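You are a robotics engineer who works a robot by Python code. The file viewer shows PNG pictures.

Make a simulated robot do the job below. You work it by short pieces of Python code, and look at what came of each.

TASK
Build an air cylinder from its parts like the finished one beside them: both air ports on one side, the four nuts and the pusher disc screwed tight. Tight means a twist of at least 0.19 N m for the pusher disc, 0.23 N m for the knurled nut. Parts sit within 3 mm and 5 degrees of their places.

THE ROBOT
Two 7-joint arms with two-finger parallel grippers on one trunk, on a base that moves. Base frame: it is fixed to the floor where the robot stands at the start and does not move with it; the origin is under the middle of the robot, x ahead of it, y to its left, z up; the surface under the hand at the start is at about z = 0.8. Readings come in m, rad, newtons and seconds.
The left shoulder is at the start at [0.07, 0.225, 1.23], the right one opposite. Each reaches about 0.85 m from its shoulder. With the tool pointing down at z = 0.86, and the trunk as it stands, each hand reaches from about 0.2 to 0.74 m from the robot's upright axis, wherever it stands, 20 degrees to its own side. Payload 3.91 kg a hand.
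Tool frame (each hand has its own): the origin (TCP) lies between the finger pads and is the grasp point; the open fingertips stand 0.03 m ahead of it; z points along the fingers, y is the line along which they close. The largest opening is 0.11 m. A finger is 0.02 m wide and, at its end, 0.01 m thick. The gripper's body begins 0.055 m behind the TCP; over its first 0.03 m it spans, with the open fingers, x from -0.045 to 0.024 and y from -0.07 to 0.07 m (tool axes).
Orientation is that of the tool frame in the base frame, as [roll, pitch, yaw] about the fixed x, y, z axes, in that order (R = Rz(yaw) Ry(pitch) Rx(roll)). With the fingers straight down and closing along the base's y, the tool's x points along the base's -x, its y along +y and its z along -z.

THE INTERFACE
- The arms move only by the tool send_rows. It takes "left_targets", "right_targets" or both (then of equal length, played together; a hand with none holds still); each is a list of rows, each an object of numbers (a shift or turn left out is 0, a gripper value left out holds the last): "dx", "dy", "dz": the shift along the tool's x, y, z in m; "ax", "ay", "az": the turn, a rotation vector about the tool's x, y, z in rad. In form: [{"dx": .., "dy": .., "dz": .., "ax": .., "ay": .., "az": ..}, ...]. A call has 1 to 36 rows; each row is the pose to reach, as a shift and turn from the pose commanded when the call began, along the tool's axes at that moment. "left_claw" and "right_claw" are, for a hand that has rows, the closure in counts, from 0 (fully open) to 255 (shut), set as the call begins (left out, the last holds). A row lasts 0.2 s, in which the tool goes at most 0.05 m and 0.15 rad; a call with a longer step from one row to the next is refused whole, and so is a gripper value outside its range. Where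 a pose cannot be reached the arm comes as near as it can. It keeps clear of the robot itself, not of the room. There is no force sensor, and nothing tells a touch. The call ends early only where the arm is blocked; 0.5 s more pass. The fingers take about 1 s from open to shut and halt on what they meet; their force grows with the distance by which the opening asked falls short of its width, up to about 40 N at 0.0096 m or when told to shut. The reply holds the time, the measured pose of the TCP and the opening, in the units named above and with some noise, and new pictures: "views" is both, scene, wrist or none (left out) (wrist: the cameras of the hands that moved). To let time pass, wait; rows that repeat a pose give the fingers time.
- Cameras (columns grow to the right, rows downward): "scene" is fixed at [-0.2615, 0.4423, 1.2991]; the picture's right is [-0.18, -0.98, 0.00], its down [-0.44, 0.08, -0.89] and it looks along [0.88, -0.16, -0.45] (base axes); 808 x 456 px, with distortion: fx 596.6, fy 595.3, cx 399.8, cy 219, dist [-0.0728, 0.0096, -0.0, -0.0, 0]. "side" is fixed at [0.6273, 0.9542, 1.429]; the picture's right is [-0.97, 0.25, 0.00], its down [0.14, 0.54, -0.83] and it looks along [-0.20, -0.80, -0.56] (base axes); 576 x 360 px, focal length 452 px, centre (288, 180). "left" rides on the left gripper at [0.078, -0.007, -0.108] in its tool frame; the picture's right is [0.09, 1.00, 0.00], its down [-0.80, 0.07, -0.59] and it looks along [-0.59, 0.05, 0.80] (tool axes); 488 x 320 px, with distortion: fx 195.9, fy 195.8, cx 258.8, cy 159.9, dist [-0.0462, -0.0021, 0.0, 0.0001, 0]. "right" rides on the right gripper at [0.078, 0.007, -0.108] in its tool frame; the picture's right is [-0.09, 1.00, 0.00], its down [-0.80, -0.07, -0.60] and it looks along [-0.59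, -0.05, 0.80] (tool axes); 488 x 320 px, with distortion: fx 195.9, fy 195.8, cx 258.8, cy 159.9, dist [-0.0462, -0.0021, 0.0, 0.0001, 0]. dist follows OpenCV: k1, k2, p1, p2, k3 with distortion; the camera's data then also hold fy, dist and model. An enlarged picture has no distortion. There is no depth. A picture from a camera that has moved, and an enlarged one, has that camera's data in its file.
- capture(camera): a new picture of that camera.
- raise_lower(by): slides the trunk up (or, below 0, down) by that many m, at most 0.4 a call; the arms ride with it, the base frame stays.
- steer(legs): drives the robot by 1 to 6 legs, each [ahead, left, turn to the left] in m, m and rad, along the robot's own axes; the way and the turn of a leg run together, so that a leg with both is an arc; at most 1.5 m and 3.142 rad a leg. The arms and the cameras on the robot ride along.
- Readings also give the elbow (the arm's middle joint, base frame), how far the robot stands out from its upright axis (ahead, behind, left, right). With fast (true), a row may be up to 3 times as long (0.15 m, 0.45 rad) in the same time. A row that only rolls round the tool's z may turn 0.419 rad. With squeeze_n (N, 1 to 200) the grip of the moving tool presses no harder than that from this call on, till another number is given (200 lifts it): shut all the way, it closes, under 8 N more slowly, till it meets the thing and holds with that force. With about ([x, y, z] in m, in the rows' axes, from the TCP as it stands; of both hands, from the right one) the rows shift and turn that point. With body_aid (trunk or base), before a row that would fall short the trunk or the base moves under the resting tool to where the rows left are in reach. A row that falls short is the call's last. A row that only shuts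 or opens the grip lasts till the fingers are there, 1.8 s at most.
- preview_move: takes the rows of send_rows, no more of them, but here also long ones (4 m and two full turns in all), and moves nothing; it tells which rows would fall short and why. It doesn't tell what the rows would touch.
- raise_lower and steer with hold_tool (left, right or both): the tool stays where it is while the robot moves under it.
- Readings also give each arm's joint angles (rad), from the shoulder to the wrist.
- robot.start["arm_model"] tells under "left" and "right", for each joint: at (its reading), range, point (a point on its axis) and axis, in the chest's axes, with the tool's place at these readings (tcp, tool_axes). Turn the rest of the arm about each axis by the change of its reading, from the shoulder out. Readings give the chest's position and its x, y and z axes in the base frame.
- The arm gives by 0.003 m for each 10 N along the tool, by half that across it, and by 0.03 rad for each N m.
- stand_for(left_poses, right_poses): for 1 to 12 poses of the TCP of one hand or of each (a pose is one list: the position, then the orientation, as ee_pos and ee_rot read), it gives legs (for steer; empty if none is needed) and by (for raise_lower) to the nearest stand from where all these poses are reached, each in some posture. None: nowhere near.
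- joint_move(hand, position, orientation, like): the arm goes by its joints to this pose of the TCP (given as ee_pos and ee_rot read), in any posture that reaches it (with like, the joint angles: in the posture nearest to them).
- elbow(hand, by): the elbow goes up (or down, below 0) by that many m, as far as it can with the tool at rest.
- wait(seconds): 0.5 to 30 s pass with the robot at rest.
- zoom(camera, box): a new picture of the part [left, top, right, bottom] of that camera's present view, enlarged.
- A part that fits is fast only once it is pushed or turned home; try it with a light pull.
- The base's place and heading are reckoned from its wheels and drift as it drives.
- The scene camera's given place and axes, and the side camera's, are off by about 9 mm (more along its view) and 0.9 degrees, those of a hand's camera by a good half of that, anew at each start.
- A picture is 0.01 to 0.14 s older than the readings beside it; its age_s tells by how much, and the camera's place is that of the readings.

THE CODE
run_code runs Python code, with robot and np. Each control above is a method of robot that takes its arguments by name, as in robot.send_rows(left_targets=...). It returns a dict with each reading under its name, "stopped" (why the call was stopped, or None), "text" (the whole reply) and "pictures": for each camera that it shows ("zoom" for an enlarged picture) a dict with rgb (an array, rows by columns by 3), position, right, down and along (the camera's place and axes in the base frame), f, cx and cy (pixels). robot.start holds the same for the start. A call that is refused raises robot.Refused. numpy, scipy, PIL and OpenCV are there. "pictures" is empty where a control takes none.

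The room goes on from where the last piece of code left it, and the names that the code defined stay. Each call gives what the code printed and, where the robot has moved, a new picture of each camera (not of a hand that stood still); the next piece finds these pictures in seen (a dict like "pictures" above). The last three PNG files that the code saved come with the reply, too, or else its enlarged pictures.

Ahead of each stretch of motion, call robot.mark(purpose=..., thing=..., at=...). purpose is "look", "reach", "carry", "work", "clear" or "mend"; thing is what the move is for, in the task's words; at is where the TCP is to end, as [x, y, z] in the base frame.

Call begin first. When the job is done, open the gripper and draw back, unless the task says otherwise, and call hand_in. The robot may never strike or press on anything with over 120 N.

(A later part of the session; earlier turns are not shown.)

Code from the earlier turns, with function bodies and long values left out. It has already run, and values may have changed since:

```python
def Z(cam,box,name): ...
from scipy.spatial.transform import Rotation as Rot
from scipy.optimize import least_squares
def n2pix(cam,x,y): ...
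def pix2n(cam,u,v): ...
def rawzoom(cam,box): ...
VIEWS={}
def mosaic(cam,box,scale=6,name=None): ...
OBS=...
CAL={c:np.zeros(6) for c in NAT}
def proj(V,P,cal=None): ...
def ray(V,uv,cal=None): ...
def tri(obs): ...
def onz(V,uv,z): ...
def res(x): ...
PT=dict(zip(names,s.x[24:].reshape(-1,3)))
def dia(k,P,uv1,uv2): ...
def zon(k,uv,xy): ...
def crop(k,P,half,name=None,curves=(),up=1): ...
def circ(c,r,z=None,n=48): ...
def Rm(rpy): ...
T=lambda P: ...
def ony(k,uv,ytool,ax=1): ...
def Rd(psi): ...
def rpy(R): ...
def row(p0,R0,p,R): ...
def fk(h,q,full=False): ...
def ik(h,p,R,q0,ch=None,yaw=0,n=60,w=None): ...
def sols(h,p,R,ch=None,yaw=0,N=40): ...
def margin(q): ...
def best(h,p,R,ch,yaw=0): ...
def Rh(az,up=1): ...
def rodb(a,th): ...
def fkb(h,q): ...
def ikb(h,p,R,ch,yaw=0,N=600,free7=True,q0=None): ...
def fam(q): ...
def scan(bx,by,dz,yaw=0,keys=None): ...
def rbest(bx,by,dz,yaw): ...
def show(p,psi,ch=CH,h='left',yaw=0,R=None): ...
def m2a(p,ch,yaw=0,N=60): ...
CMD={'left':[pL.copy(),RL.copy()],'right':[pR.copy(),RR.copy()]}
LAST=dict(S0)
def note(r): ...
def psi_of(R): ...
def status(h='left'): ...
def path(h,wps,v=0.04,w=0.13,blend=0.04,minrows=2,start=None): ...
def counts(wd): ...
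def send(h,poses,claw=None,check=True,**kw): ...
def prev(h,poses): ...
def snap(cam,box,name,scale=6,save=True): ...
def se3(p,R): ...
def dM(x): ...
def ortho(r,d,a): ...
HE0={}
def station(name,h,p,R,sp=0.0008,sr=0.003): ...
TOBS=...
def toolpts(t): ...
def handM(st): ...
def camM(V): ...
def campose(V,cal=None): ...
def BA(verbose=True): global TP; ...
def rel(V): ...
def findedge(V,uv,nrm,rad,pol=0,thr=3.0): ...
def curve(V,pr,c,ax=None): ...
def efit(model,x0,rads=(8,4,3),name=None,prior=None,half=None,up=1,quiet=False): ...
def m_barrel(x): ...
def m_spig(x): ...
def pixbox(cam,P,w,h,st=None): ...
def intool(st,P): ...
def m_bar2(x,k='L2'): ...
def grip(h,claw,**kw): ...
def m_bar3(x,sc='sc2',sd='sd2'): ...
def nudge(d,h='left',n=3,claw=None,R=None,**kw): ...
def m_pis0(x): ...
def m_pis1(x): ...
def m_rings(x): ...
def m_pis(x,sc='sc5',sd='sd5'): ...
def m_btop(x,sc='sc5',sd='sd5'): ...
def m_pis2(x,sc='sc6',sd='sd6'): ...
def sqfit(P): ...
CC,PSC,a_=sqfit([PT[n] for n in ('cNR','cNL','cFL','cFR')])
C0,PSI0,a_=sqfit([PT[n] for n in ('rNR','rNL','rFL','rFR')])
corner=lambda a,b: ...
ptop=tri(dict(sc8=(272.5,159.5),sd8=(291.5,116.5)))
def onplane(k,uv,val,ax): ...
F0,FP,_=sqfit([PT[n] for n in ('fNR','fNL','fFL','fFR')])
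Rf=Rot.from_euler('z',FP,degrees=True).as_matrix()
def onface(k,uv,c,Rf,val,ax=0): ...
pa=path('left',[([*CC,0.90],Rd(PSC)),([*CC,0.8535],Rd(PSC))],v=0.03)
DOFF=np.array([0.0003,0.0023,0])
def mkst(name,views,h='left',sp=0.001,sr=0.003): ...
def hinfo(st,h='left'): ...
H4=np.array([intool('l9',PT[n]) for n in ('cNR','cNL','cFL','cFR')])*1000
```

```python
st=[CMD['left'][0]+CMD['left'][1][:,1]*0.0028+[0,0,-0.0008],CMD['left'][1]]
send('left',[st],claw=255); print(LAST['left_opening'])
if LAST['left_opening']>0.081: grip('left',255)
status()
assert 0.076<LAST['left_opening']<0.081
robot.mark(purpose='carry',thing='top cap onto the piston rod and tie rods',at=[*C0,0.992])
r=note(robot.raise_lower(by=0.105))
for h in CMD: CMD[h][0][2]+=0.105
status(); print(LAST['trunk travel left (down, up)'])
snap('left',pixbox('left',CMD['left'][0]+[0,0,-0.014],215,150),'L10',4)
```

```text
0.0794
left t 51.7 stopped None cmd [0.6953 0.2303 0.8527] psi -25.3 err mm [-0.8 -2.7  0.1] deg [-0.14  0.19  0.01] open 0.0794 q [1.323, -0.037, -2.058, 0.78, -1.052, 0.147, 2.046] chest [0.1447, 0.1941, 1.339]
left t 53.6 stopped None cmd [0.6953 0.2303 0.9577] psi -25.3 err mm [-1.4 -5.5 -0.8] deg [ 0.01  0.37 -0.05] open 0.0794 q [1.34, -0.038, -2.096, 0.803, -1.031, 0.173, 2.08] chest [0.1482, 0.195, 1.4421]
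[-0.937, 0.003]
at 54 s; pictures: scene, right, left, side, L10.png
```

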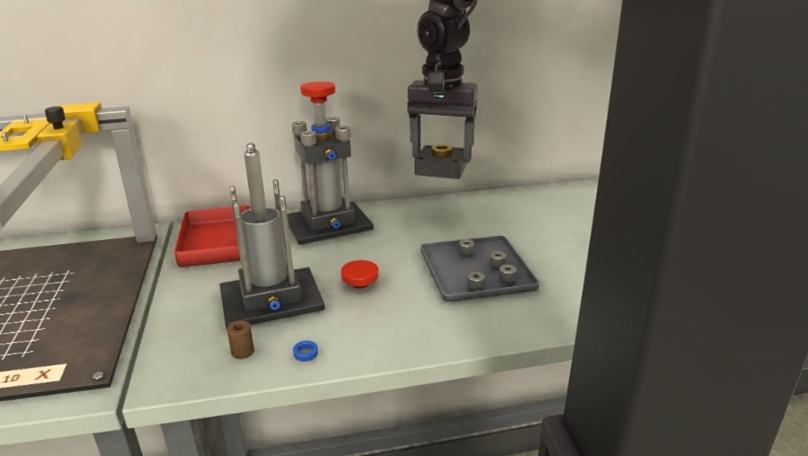

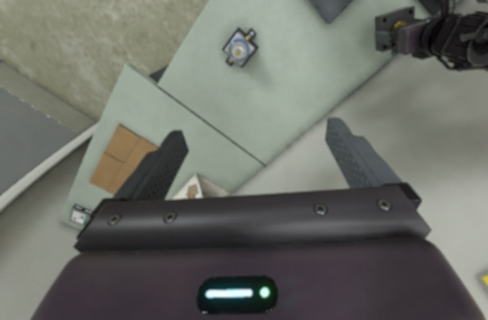

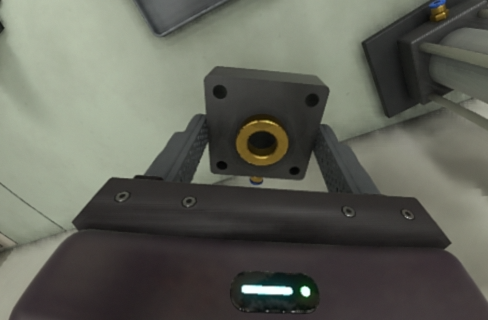

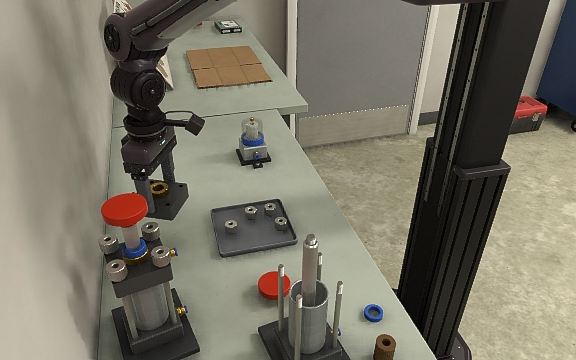

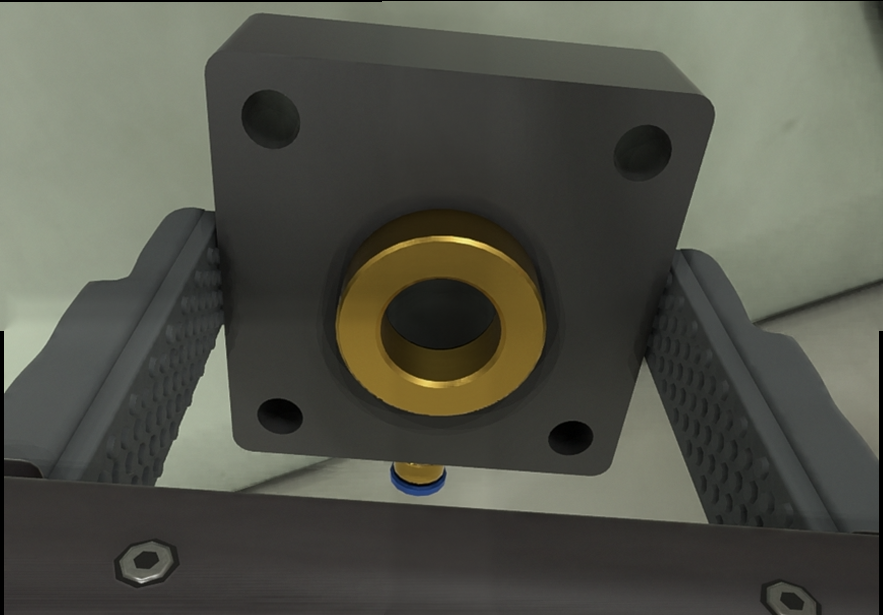

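```python
def cap_in_tool(k,uvs):
    V=VIEWS[k]; E=HE0['left']@dM(CAL['left']); L=np.array([[30,-30,0],[30,30,0],[-30,-30,0],[-30,30,0]])*1e-3
    def res(x):
        P=L@Rot.from_rotvec(x[3:]).as_matrix().T+x[:3]; q=(P-E[:3,3])@E[:3,:3]
        return (np.c_[V['cx']+V['f']*q[:,0]/q[:,2],V['cy']+V['f']*q[:,1]/q[:,2]]-np.array(uvs)-0.5).ravel()
    s=least_squares(res,[0,0,0.019,0,0,0],x_scale=0.001); print('cap in tool',s.x[:3]*1000,np.degrees(s.x[3:]),np.round(s.fun,1)); return s.x
cap_in_tool('L9',[(288,119),(660,153),(293,415),(583,437)])
xc=cap_in_tool('L10',[(271,118.5),(643,153),(280,416),(571,438)])
Rq=Rd(PSI0-180)
pa=path('left',[([0.66,0.24,1.04],Rd(-45)),([0.57,0.32,1.125],Rd(-95)),([*C0,1.125],Rq)],v=0.035,w=0.125,blend=0.04)
pb=path('left',[([C0[0],C0[1]+0.001,1.108],Rq)],v=0.015,start=pa[-1])
t=prev('left',pa+pb); print(len(pa),t)
assert 'every row is in reach' in t
send('left',pa+pb); status()
snap('scene',pixbox('scene',[*C0,1.06],120,170),'sc11'); snap('side',pixbox('side',[*C0,1.05],110,140),'sd11'); snap('left',pixbox('left',CMD['left'][0]+[0,0,-0.04],215,175),'L11',4)
```

```text
cap in tool [-0.3216  2.8412 18.6513] [-0.0754  0.0975  0.1628] [ 0.  -0.1 -0.1  0.1 -0.1  0.   0.2 -0.1]
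cap in tool [-0.3856  0.0782 18.7041] [-0.3043 -0.259   0.0685] [ 0.   0.2  0.1 -0.2 -0.  -0.1 -0.1  0.1]
23 every row is in reach
left t 60.1 stopped None cmd [0.4904 0.5312 1.108 ] psi -170.1 err mm [-1.1 -4.5 -3.3] deg [-0.36  0.17  0.26] open 0.0794 q [1.934, 1.375, -2.234, 2.171, -1.272, -0.112, -0.639] chest [0.1455, 0.1985, 1.4411]
at 60 s; pictures: scene, right, left, side, sc11.png, sd11.png, L11.png
```

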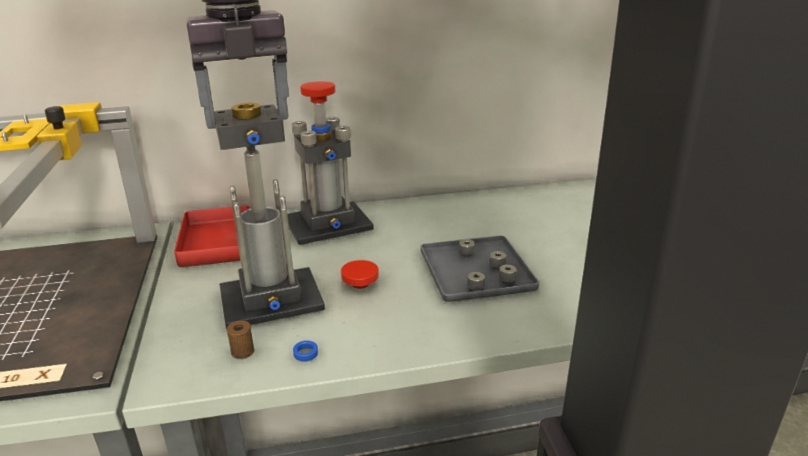

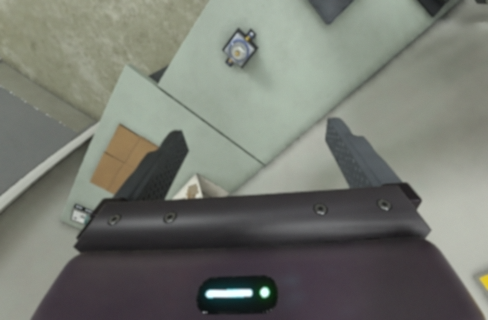

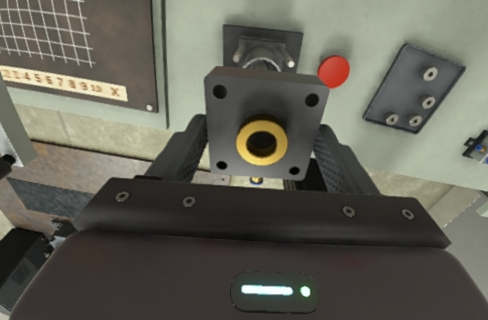

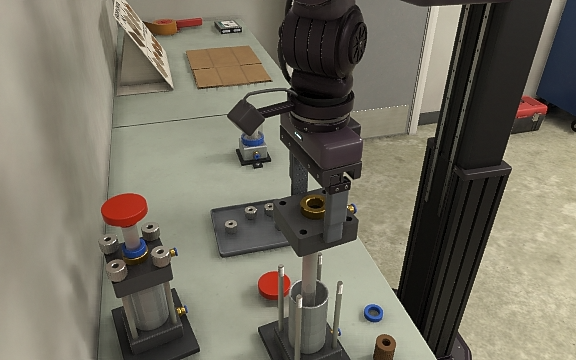

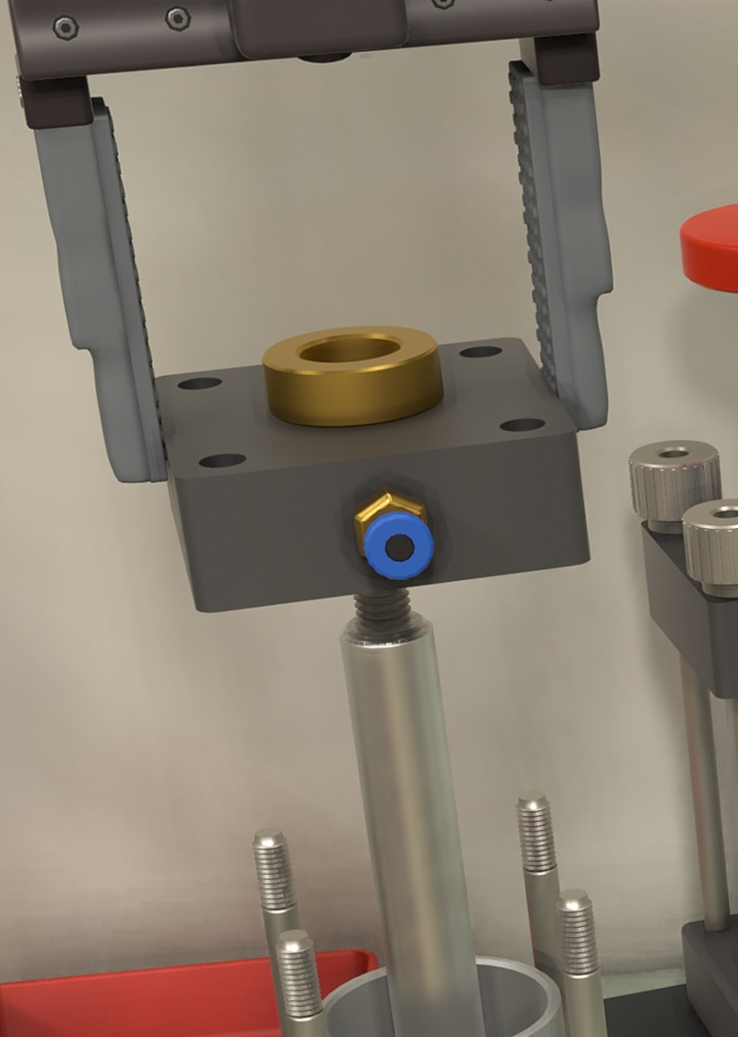

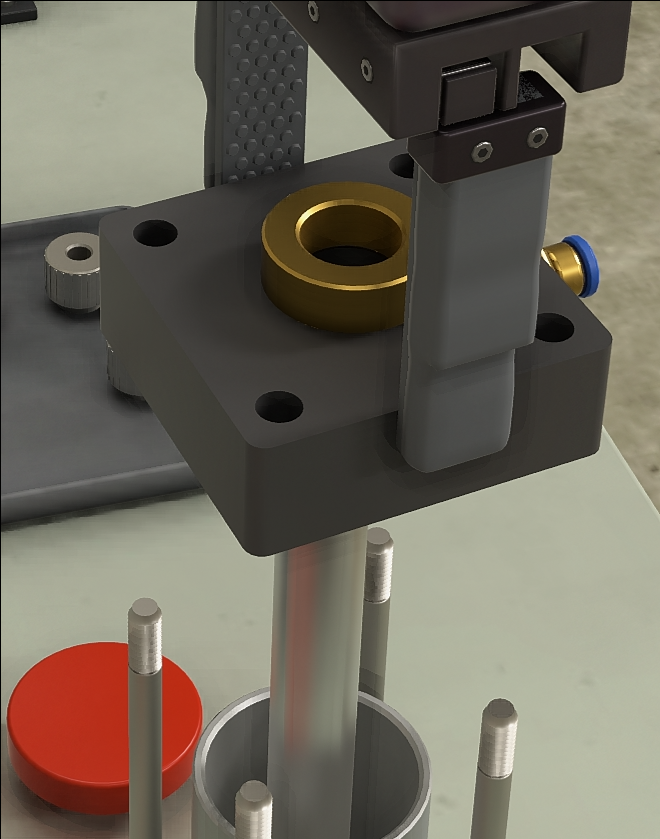

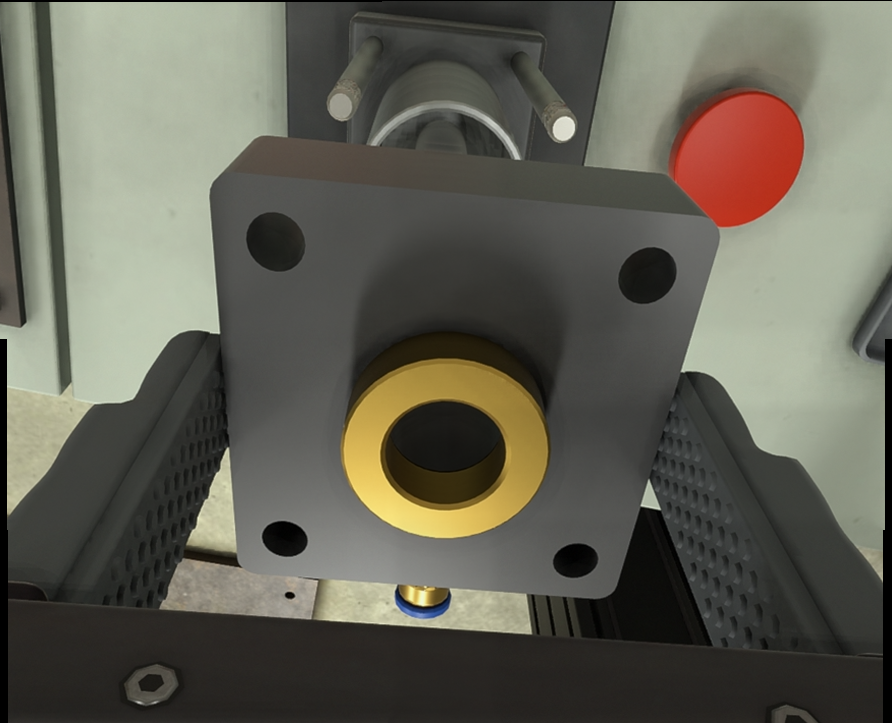

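```python
HL={'NR':[-.03,-.03,0],'NL':[-.03,.03,0],'FL':[.03,.03,0],'FR':[.03,-.03,0]}
def cap_pose(obs,x0):
    def res(x):
        R=Rot.from_rotvec(x[3:]).as_matrix()@Rot.from_euler('z',PSI0,degrees=True).as_matrix()
        return np.concatenate([proj(VIEWS[k],R@HL[n]+x[:3])-np.array(uv)-0.5 for k,o in obs.items() for n,uv in o.items()])
    s=least_squares(res,x0,x_scale=0.001); print('cap',s.x[:3]*1000,'rot deg',np.degrees(s.x[3:]),np.round(s.fun,1)); return s.x
xcp=cap_pose(dict(sc11=dict(NL=(222,460),NR=(522,424),FL=(199,383),FR=(481,351)),sd11=dict(FR=(155,233),FL=(279,407),NL=(553,327))),[*C0,1.088,0,0,0])
xc=cap_in_tool('L11',[(275,241),(647,275),(284,538),(575,560)])
mkst('l11',['L11','sc11','sd11'],sp=0.0015)
OBS['rFL']['L11']=(342,104);OBS['rFR']['L11']=(563,128)
TOBS['b4']=dict(sc11=(66,27));TOBS['b3']=dict(sc11=(177,19));TOBS['s4']['sd11']=(367,70);TOBS['s3']['sd11']=(314,11)
BA(); hinfo('l11')
M=handM('l11')@dM(xc); print('cap via hand',M[:3,3]*1000,np.degrees(Rot.from_matrix(M[:3,:3]@Rq.T).as_rotvec()))
xcp=cap_pose(dict(sc11=dict(NL=(222,460),NR=(522,424),FL=(199,383),FR=(481,351)),sd11=dict(FR=(155,233),FL=(279,407),NL=(553,327))),[*C0,1.088,0,0,0])
C0,PSI0,a_=sqfit([PT[n] for n in ('rNR','rNL','rFL','rFR')]); print('base',C0*1000,PSI0,a_,PT['rNL'][2])
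def m_rod(x,sc='sc8',sd='sd8',z0=-0.08,z1=-0.016):
    c=np.array([x[0],x[1],1.048]); ax=np.array([x[2],x[3],1.])
    return [(k,('s',0.01,z0,z1,s),c,ax) for k in (sc,sd) for s in (1,-1)]
xrod=efit(m_rod,[0.491,0.5301,0,0],rads=(4,2.5))
print(tri(dict(sc8=(272.5,159.5),sd8=(291.5,116.5))))
```

```text
cap [ 487.5861  530.0862 1087.1113] rot deg [-0.6595  0.285   0.3144] [-0.1  0.5 -0.8  0.2  0.   1.1 -1.5  0.9  0.6 -1.   0.3 -1.2 -2.2 -0.9]
cap in tool [-0.3312 -0.0661 18.7947] [-0.2054 -0.1518  0.0831] [-0.  -0.   0.  -0.   0.1  0.  -0.1  0. ]
scene [ -9.0285   1.4417  -9.3711   6.3673 -20.3194   6.5193]
side [ 0.4534 -0.6183  5.6954  2.4101 -4.7437 -9.6931]
left [-1.1399  5.2938  5.3427  2.7536 -7.5294 -3.698 ]
right [ 1.8633  2.6113  0.5386  1.2364  1.3697 -0.1451]
l0 [-0.7033 -0.8389 -0.0401  1.5128 -0.3676  1.5985]
r0 [-0.1709  0.1125 -0.0706 -0.2352  0.7501 -0.1932]
l1 [ 0.5044 -0.3916 -0.541   0.3892 -0.0956  1.09  ]
l2 [ 0. -0.  0. -0. -0.  0.]
l3 [ 0.5684  0.7431  0.4093  0.285  -0.9101 -1.5962]
l4 [-0.3059 -0.3314 -0.6793 -0.7813  0.4351 -0.0579]
l5 [ 0.1464  0.253   0.6894 -0.6233  0.8843  2.1499]
l7 [ 1.1095  1.2365  0.485   3.7376 -0.0051 -0.5669]
l9 [ 0.5639 -1.8747  0.2463 -4.7654  0.1509 -2.4654]
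l11 [-1.6701 -0.6095 -0.     -2.518   0.0104 -4.8504]
TP [ 23.1291  46.0019  25.2514 -66.4546   5.4586  71.773  -51.0415] rms 0.429386303971939
big [('bush', 'L1', [0.5, 1.8])]
hand [0.4882 0.5302 1.106 ] hand-cmd [-2.22 -1.03 -1.98] [-0.38  0.09  0.45] hand-read [-1.14  3.5   1.32] [-0.02 -0.08  0.19]
cap via hand [ 487.7977  530.0769 1087.2284] [-0.6077  0.2009  0.3703]
cap [ 487.7502  530.1038 1087.096 ] rot deg [-0.6326  0.2846  0.2854] [ 0.   0.3 -0.8  0.2  0.2  1.  -1.5  0.8  0.7 -0.8  0.4 -1.  -2.2 -0.7]
base [490.6316 530.4139] 9.906266250536062 0.059867553373419403 0.9800233983929039
fit [491.47 530.64  -1.31  -0.88]  res [('sc8', 20, -0.1), ('sc8', 20, -0.1), ('sd8', 20, 0.0), ('sd8', 20, -0.0)]
[0.4914 0.5303 1.0475]
at 60 s; pictures: none, as the robot has not moved
```

```python
Rn=Rot.from_rotvec(np.radians([0.62,-0.24,-0.33])).as_matrix()@CMD['left'][1]
p0=CMD['left'][0].copy(); d=np.array([0.0031,0.00015,0])
send('left',[(p0+d*0.6+[0,0,-0.002],Rn),(p0+d+[0,0,-0.006],Rn),(p0+d+[0,0,-0.010],Rn),(p0+d+[0,0,-0.012],Rn)]); status()
def m_cap(x,sc,sd,sdh=('FR','FL','NL'),sch=('FR','FL','NL','NR')):
    R=Rot.from_rotvec(x[3:6]).as_matrix()@Rot.from_euler('z',PSI0,degrees=True).as_matrix(); ax=R[:,2]; c=x[:3]; out=[]
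    out+=[(sc,('c',0.0047,0,-180,180,1),c+R@HL[n],ax) for n in sch]
    out+=[(sd,('c',0.0047,0,-180,180,1) if n!='NL' else ('c',0.0047,0,0,180,1),c+R@HL[n],ax) for n in sdh]
    out+=[(sc,('s',0.018,0.001,0.009,s),c,ax) for s in (1,-1)]
    return out
def meas_cap(z,name='b',**kw):
    snap('scene',pixbox('scene',[*C0,z-0.02],110,100),'scC',save=False); snap('side',pixbox('side',[*C0,z-0.01],96,95),'sdC',save=False)
    x=efit(lambda x:m_cap(x,'scC','sdC',**kw),[*C0,z,0,0,0],rads=(10,5,3),name=name); print('cap-C0',(x[:2]-C0)*1000,'deg',np.degrees(x[3:])); return x
x=meas_cap(1.0752)
```

```text
left t 61.4 stopped None cmd [0.4935 0.5314 1.096 ] psi -170.4 err mm [-2.2 -4.3 -2.5] deg [-0.6   0.3   0.19] open 0.0794 q [1.899, 1.346, -2.244, 2.145, -1.234, -0.131, -0.648] chest [0.1456, 0.1984, 1.4411]
fit [ 491.56  529.7  1075.58   -0.83    2.62   -3.35]  res [('scC', 72, -0.2), ('scC', 72, -0.3), ('scC', 72, -0.2), ('scC', 72, -0.2), ('sdC', 72, -0.3), ('sdC', 72, -0.2), ('sdC', 36, -0.0), ('scC', 20, -0.0), ('scC', 20, -0.3)]
cap-C0 [ 0.9239 -0.7135] deg [-0.0473  0.15   -0.1921]
at 61 s; pictures: scene, left, side, b.png
```

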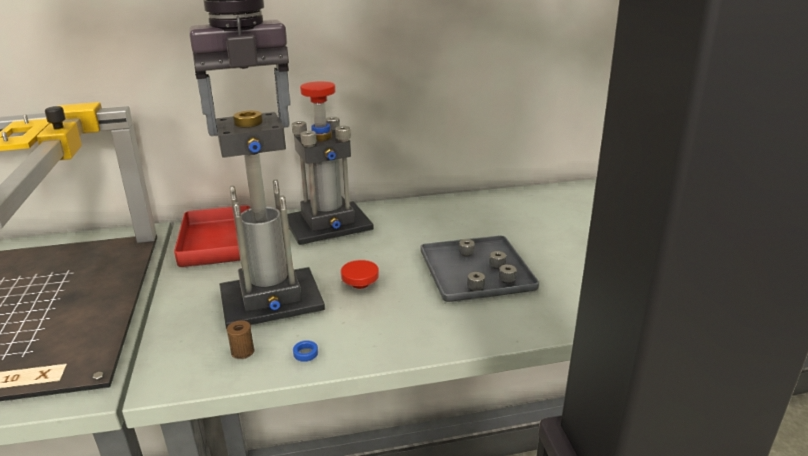

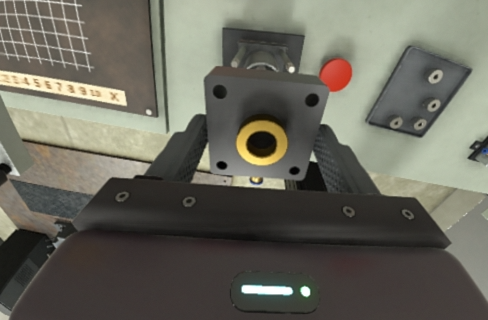

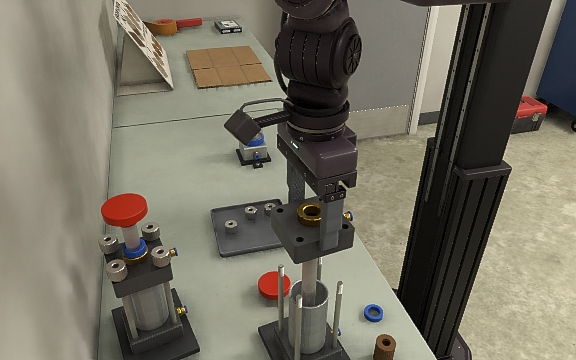

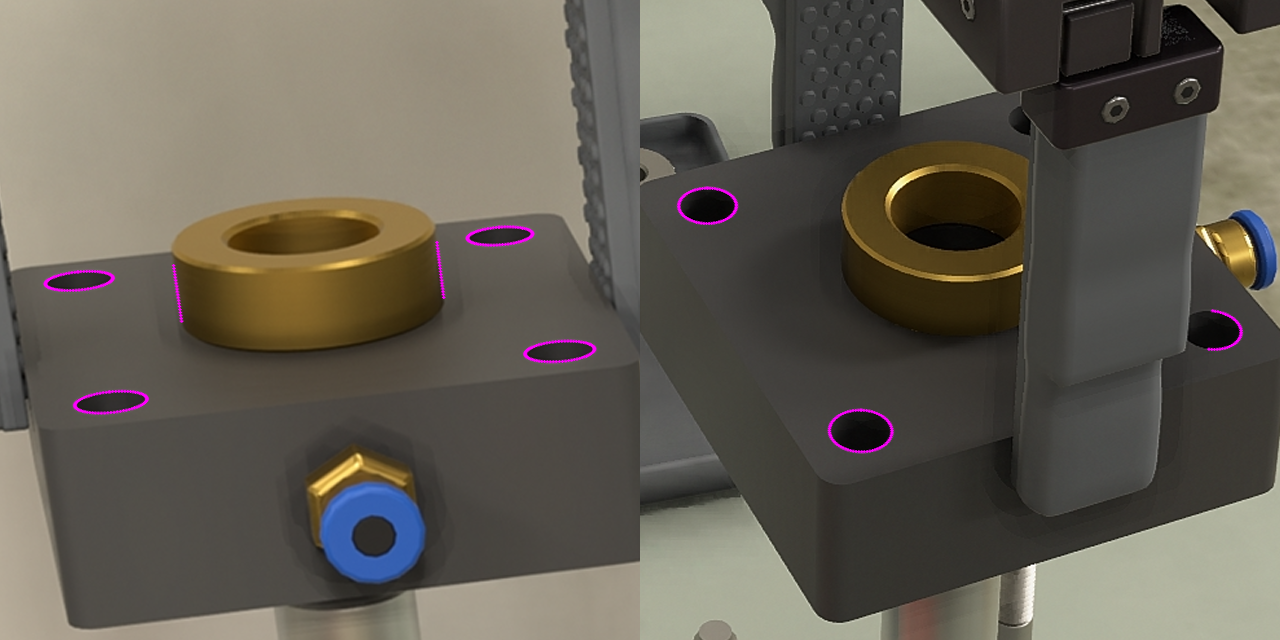

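```python
Rn=Rot.from_rotvec(np.radians([0.03,-0.1,0.15])).as_matrix()@CMD['left'][1]
p0=CMD['left'][0].copy(); d=np.array([-0.0004,0.0007,0])
zs=[0.002,0.005,0.009,0.015,0.024,0.035,0.046,0.055,0.060,0.0625]
send('left',[(p0+d+[0,0,-z],Rn) for z in zs]); status()
x=meas_cap(1.013)
```

```text
left t 66.0 stopped None cmd [0.4931 0.5321 1.0335] psi -170.2 err mm [-2.  -5.6 -2.3] deg [-0.33  0.39 -0.13] open 0.0794 q [1.703, 1.281, -2.241, 2.054, -1.066, -0.216, -0.695] chest [0.1474, 0.1984, 1.434]
fit [ 490.83  529.68 1013.83    3.86   -1.76   -0.89]  res [('scC', 72, -0.2), ('scC', 72, -0.3), ('scC', 72, -0.2), ('scC', 72, -0.1), ('sdC', 72, -0.4), ('sdC', 72, -0.4), ('sdC', 36, 1.0), ('scC', 20, 0.3), ('scC', 20, -0.8)]
cap-C0 [ 0.2025 -0.7325] deg [ 0.2212 -0.1009 -0.051 ]
at 66 s; pictures: scene, left, side, b.png
```

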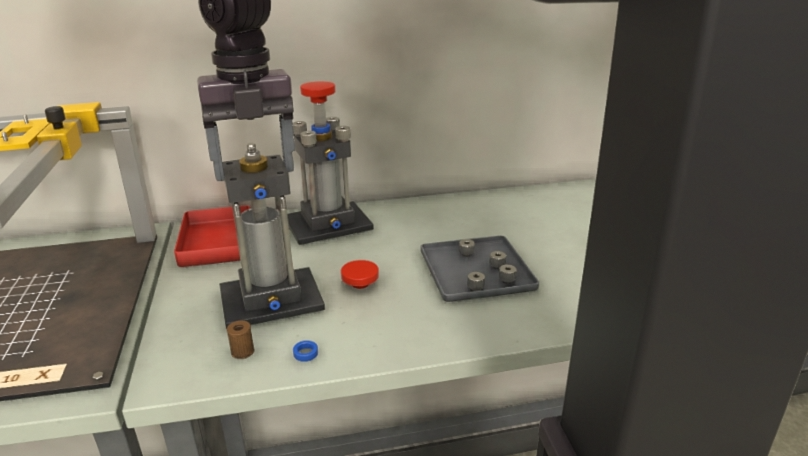

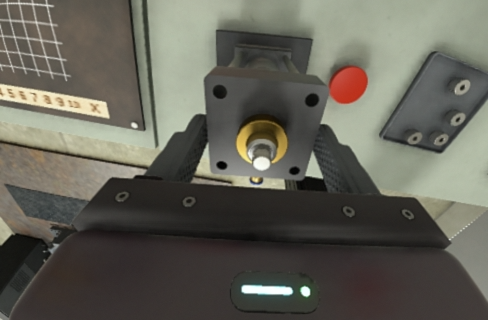

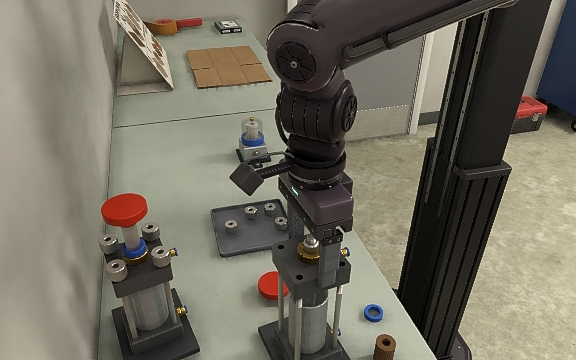

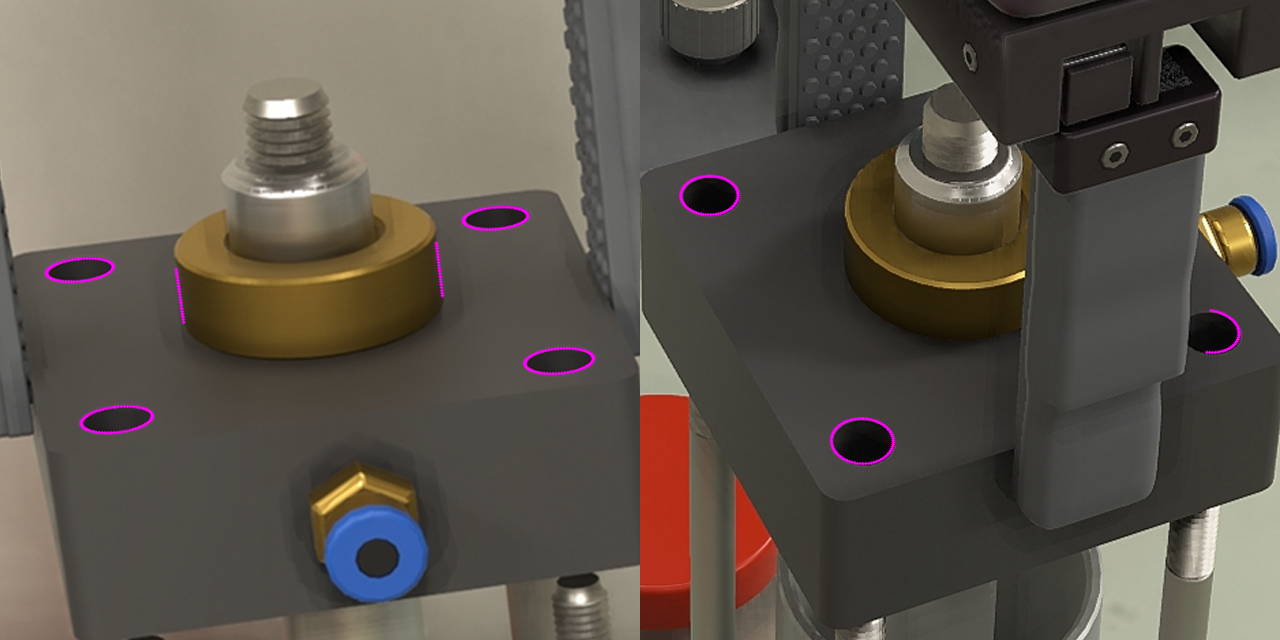

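```python
Rn=Rot.from_rotvec(np.radians([-0.18,0.08,0.03])).as_matrix()@CMD['left'][1]
p0=CMD['left'][0].copy(); d=np.array([-0.0001,0.0007,0])
send('left',[(p0+d+[0,0,-z],Rn) for z in [0.002,0.0045,0.007,0.010,0.014]]); status()
x=meas_cap(1.000)
```

```text
left t 67.4 stopped None cmd [0.493  0.5328 1.0195] psi -170.2 err mm [-0.8 -5.5 -1.4] deg [-0.18  0.14 -0.05] open 0.0794 q [1.674, 1.274, -2.236, 2.037, -1.04, -0.225, -0.709] chest [0.1464, 0.197, 1.429]
fit [490.61 530.28 999.13   2.41  -2.69  -6.54]  res [('scC', 72, -0.2), ('scC', 72, -0.2), ('scC', 72, -0.2), ('scC', 72, -0.2), ('sdC', 72, -0.3), ('sdC', 72, -0.3), ('sdC', 36, -1.3), ('scC', 20, -0.8), ('scC', 20, 0.1)]
cap-C0 [-0.0241 -0.1366] deg [ 0.1379 -0.1543 -0.3747]
at 67 s; pictures: scene, left, side, b.png
```

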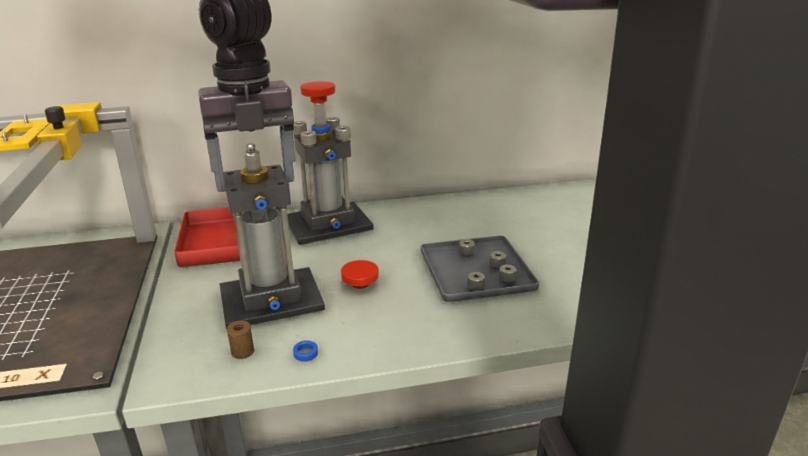

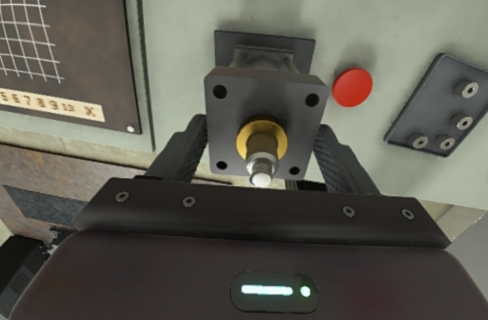

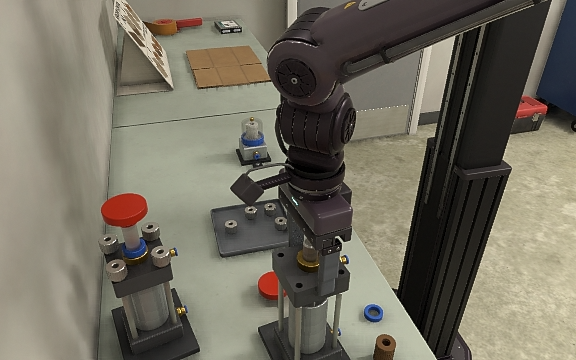

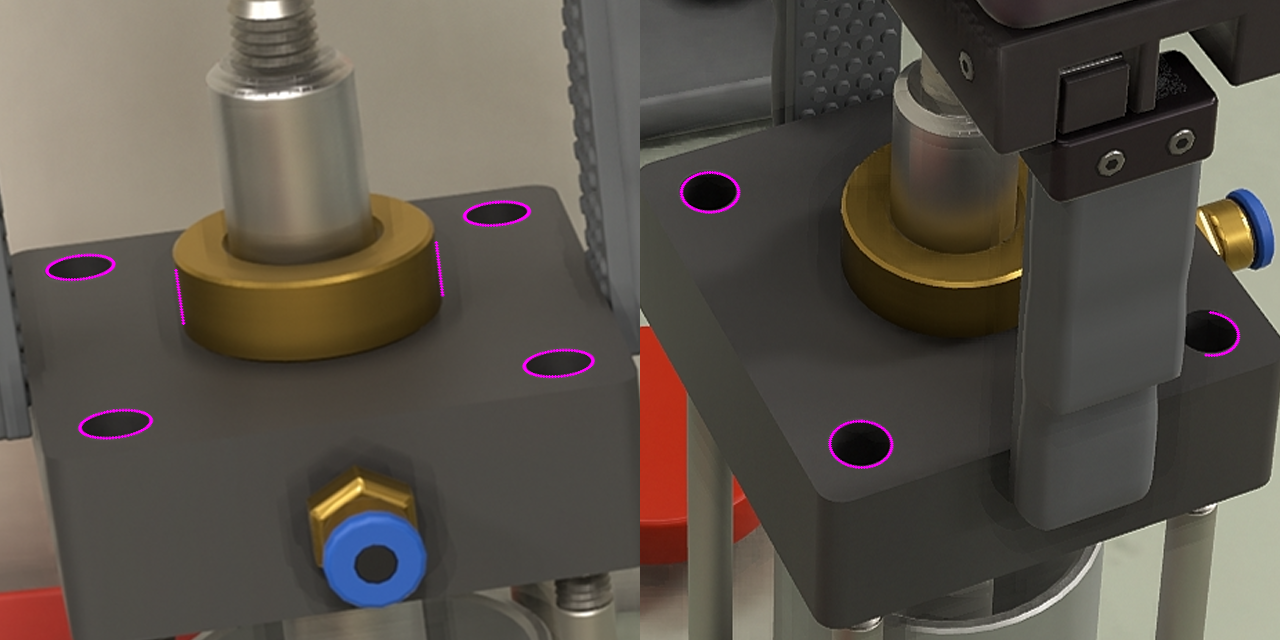

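```python
Rn=Rot.from_rotvec(np.radians([-0.05,0.05,0.2])).as_matrix()@CMD['left'][1]
p0=CMD['left'][0].copy(); d=np.array([0.0002,0.0002,0])
send('left',[(p0+d+[0,0,-z],Rn) for z in [0.004,0.010,0.016,0.020,0.023,0.0252]]); status()
x=meas_cap(0.9745)
snap('scene',pixbox('scene',[*C0,0.99],110,130),'sc12')
```

```text
left t 71.3 stopped None cmd [0.4932 0.533  0.9943] psi -170.0 err mm [-2.  -5.2 -0.6] deg [-0.12  0.03 -0.25] open 0.0794 q [1.59, 1.25, -2.215, 1.993, -0.983, -0.248, -0.731] chest [0.1466, 0.1976, 1.4248]
fit [490.64 532.3  974.51  -0.01  -5.59  -0.29]  res [('scC', 52, 0.1), ('scC', 51, -0.1), ('scC', 30, 0.2), ('scC', 36, 0.1), ('sdC', 37, 0.3), ('sdC', 46, -0.2), ('sdC', 20, -0.6), ('scC', 7, 2.1), ('scC', 0, None)]
cap-C0 [0.0062 1.8906] deg [-0.0004 -0.3205 -0.0167]
at 71 s; pictures: scene, left, side, b.png, sc12.png
```

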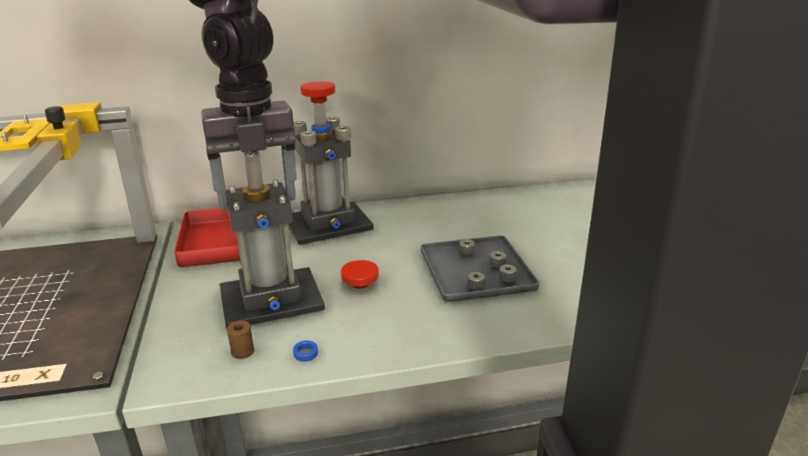

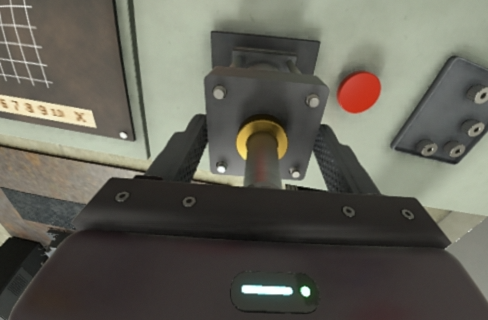

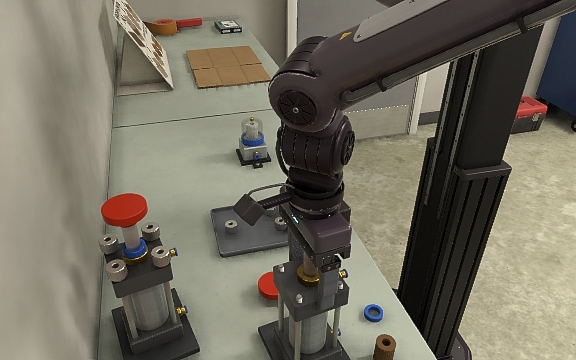

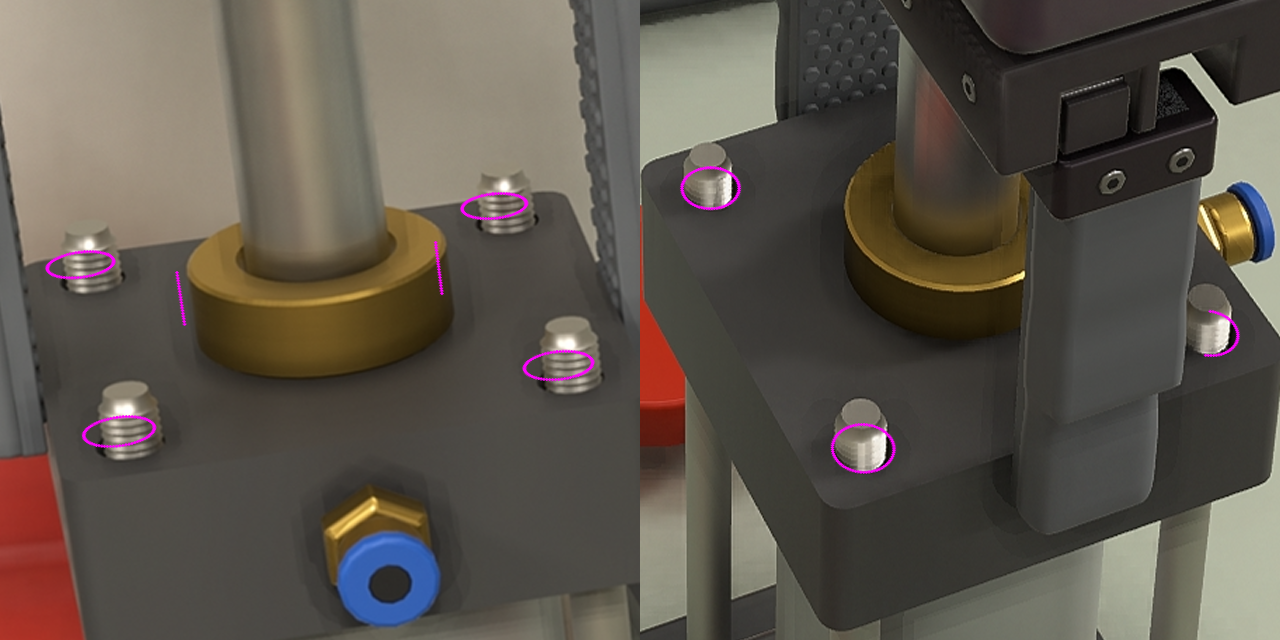

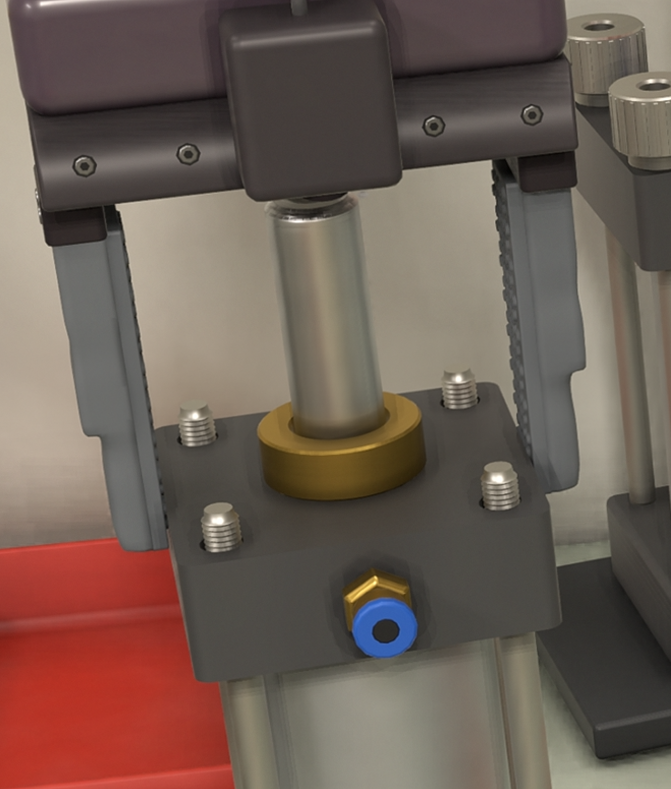

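```python
Rb=Rot.from_euler('z',PSI0,degrees=True).as_matrix()
pl=(PT['port']-[*C0,0])@Rb; print('base port',pl*1000,'finished',PT['fport0'][2],PT['fport1'][2])
print('cap port',onface('sc12',(385.5,630.5),C0,Rb,pl[0]))
print('cap top edge, bottom edge',onface('sc12',(290,550),C0,Rb,-0.04),onface('sc12',(290,667),C0,Rb,-0.04))
for n,uv in dict(NL=(218,508),NR=(497,468),FL=(194,406),FR=(457,372)).items(): print(n,proj(VIEWS['sc12'],PT['r'+n]),uv)
def m_capb(x,sc='scC',sd='sdC'):
    c=x[:3]; return [(sc,('s',0.018,0.001,0.009,1),c,None),(sc,('s',0.018,0.001,0.009,-1),c,None),(sc,('c',0.018,0,-80,80),c,None),(sd,('s',0.018,0.001,0.009,-1),c,None),(sd,('c',0.018,0,-80,0),c,None)]
x=efit(m_capb,[*C0,0.9725],rads=(8,4,2.5),name='b')
```

```text
base port [-56.5578   0.1781 829.6578] finished 0.8298233396175674 0.9583484479307932
cap port [-56.5578   0.738  958.182 ]
cap top edge, bottom edge [-40.      17.1719 972.6903] [-40.      20.6788 945.0075]
NL [219.9772 509.5021] (218, 508)
NR [498.8144 468.4354] (497, 468)
FL [195.3908 406.5638] (194, 406)
FR [457.2659 369.8368] (457, 372)
fit [489.9  530.77 973.15]  res [('scC', 19, -0.4), ('scC', 19, -0.4), ('scC', 32, 0.0), ('sdC', 17, 0.6), ('sdC', 14, -0.3)]
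at 71 s; pictures: b.png
```

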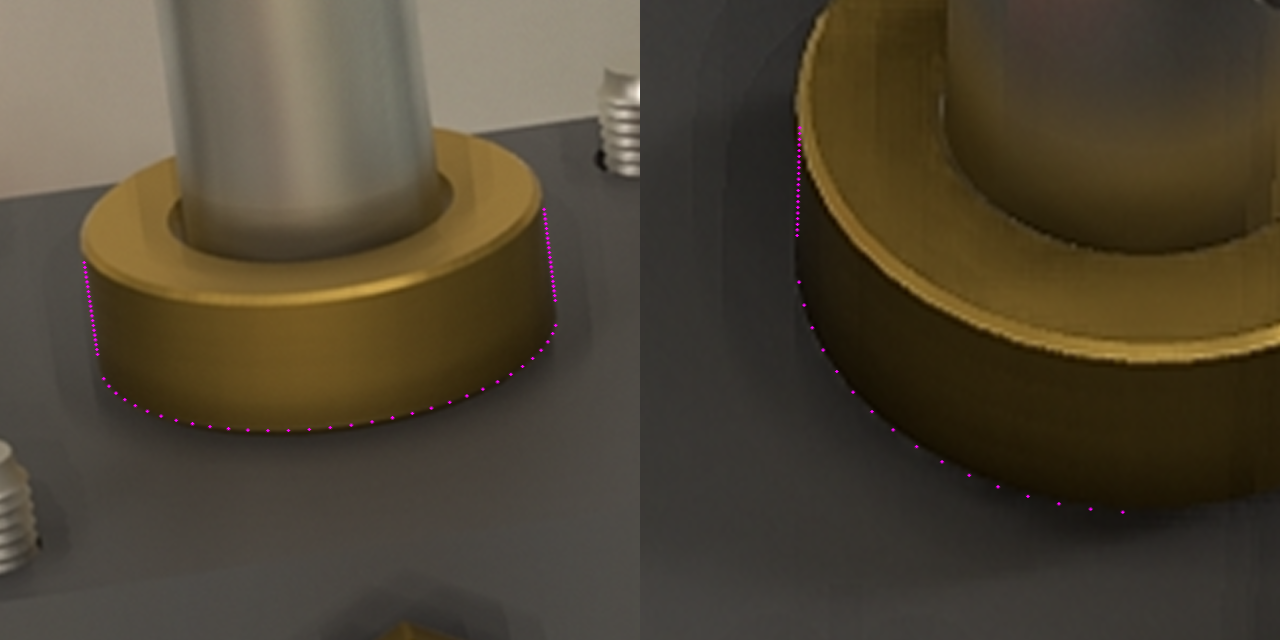

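```python
CMD['left'][0]+=np.array([-0.0018,-0.0015,-0.0008])   # book-keeping only: commanded frame to measured frame
CMD['left'][1]=Rot.from_rotvec(np.radians([0,0,0.15])).as_matrix()@CMD['left'][1]
DOFF=np.array([-0.0006,0.0028,0.0004])
print({n:PT[n] for n in ('nutA','nutB','nutC','nutD','ring','disc')})
robot.mark(purpose='clear',thing='top cap',at=[*C0,1.09])
grip('left',counts(0.092))
ND=PT['nutD']; ZG=0.0276-0.0075     # TCP height over the nut's top
p0,R0=CMD['left']
pa=path('left',[([p0[0],p0[1],1.10],R0),([0.47,0.36,1.06],Rd(-110)),([ND[0],ND[1],0.92],Rd(-20)),([ND[0],ND[1],0.88],Rd(-15))],v=0.04,w=0.14,blend=0.03)
pb=path('left',[([ND[0],ND[1],ND[2]+ZG],Rd(-15))],v=0.02,start=pa[-1])
t=prev('left',pa+pb); print(len(pa),len(pb),t)
for p,R in pa[:8]: print(np.round(p,3),round(psi_of(R)))
```

```text
{'nutA': array([0.5651, 0.2121, 0.8275]), 'nutB': array([0.5171, 0.1741, 0.8275]), 'nutC': array([0.4737, 0.172 , 0.8275]), 'nutD': array([0.4621, 0.2251, 0.8275]), 'ring': array([0.3578, 0.4821, 0.8109]), 'disc': array([0.5125, 0.3945, 0.8278])}
24 4 every row is in reach
[0.491 0.531 1.006] -170
[0.491 0.531 1.037] -170
[0.491 0.531 1.077] -170
[0.489 0.513 1.096] -163
[0.486 0.49  1.09 ] -155
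[0.483 0.467 1.085] -147
[0.48  0.444 1.08 ] -139
[0.478 0.421 1.074] -131
at 72 s; pictures: scene, left, side
```

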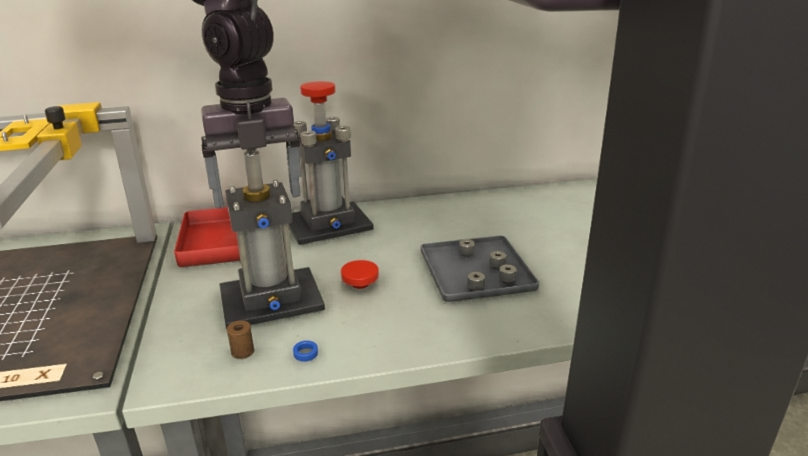

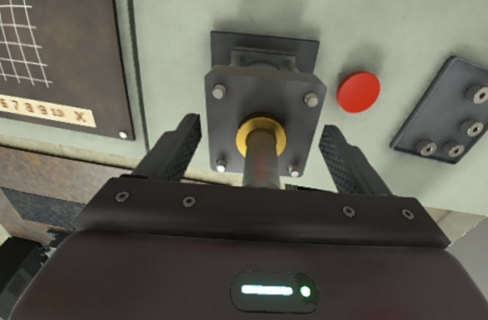

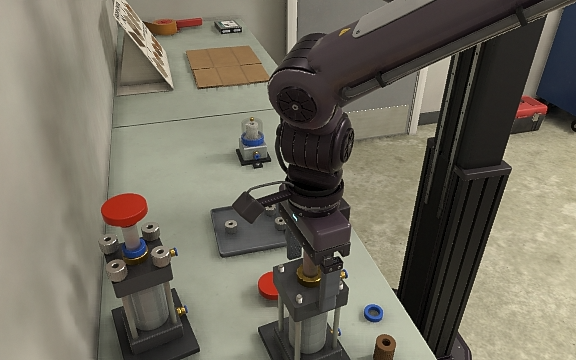

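```python
send('left',path('left',[([p0[0],p0[1],1.092],R0)],v=0.04))
robot.mark(purpose='reach',thing='first knurled nut',at=[ND[0],ND[1],ND[2]+ZG])
pa=path('left',[([0.475,0.42,1.10],Rd(-120)),([ND[0],ND[1],0.92],Rd(-15)),([ND[0],ND[1],ND[2]+ZG+0.012],Rd(-15))],v=0.04,w=0.14,blend=0.03)
send('left',pa,claw=counts(0.038)); status()
def m_nut(x,k):
    c=x[:3]; return [(k,('c',0.0051,0,-180,180),c,None),(k,('c',0.0124,0,60,300),c,None)]
snap('left',pixbox('left',ND+[0.01,-0.02,0],160,106),'L13',6); snap('scene',pixbox('scene',ND+[0,0,0.05],135,130),'sc13')
```

```text
left t 78.9 stopped None cmd [0.4621 0.2251 0.8596] psi -15.0 err mm [-0.3 -3.2  2.7] deg [-0.18  0.11 -0.27] open 0.0377 q [0.998, 0.262, -1.936, 1.496, -0.997, -0.513, 2.491] chest [0.146, 0.1948, 1.4267]
at 79 s; pictures: scene, left, side, L13.png, sc13.png
```

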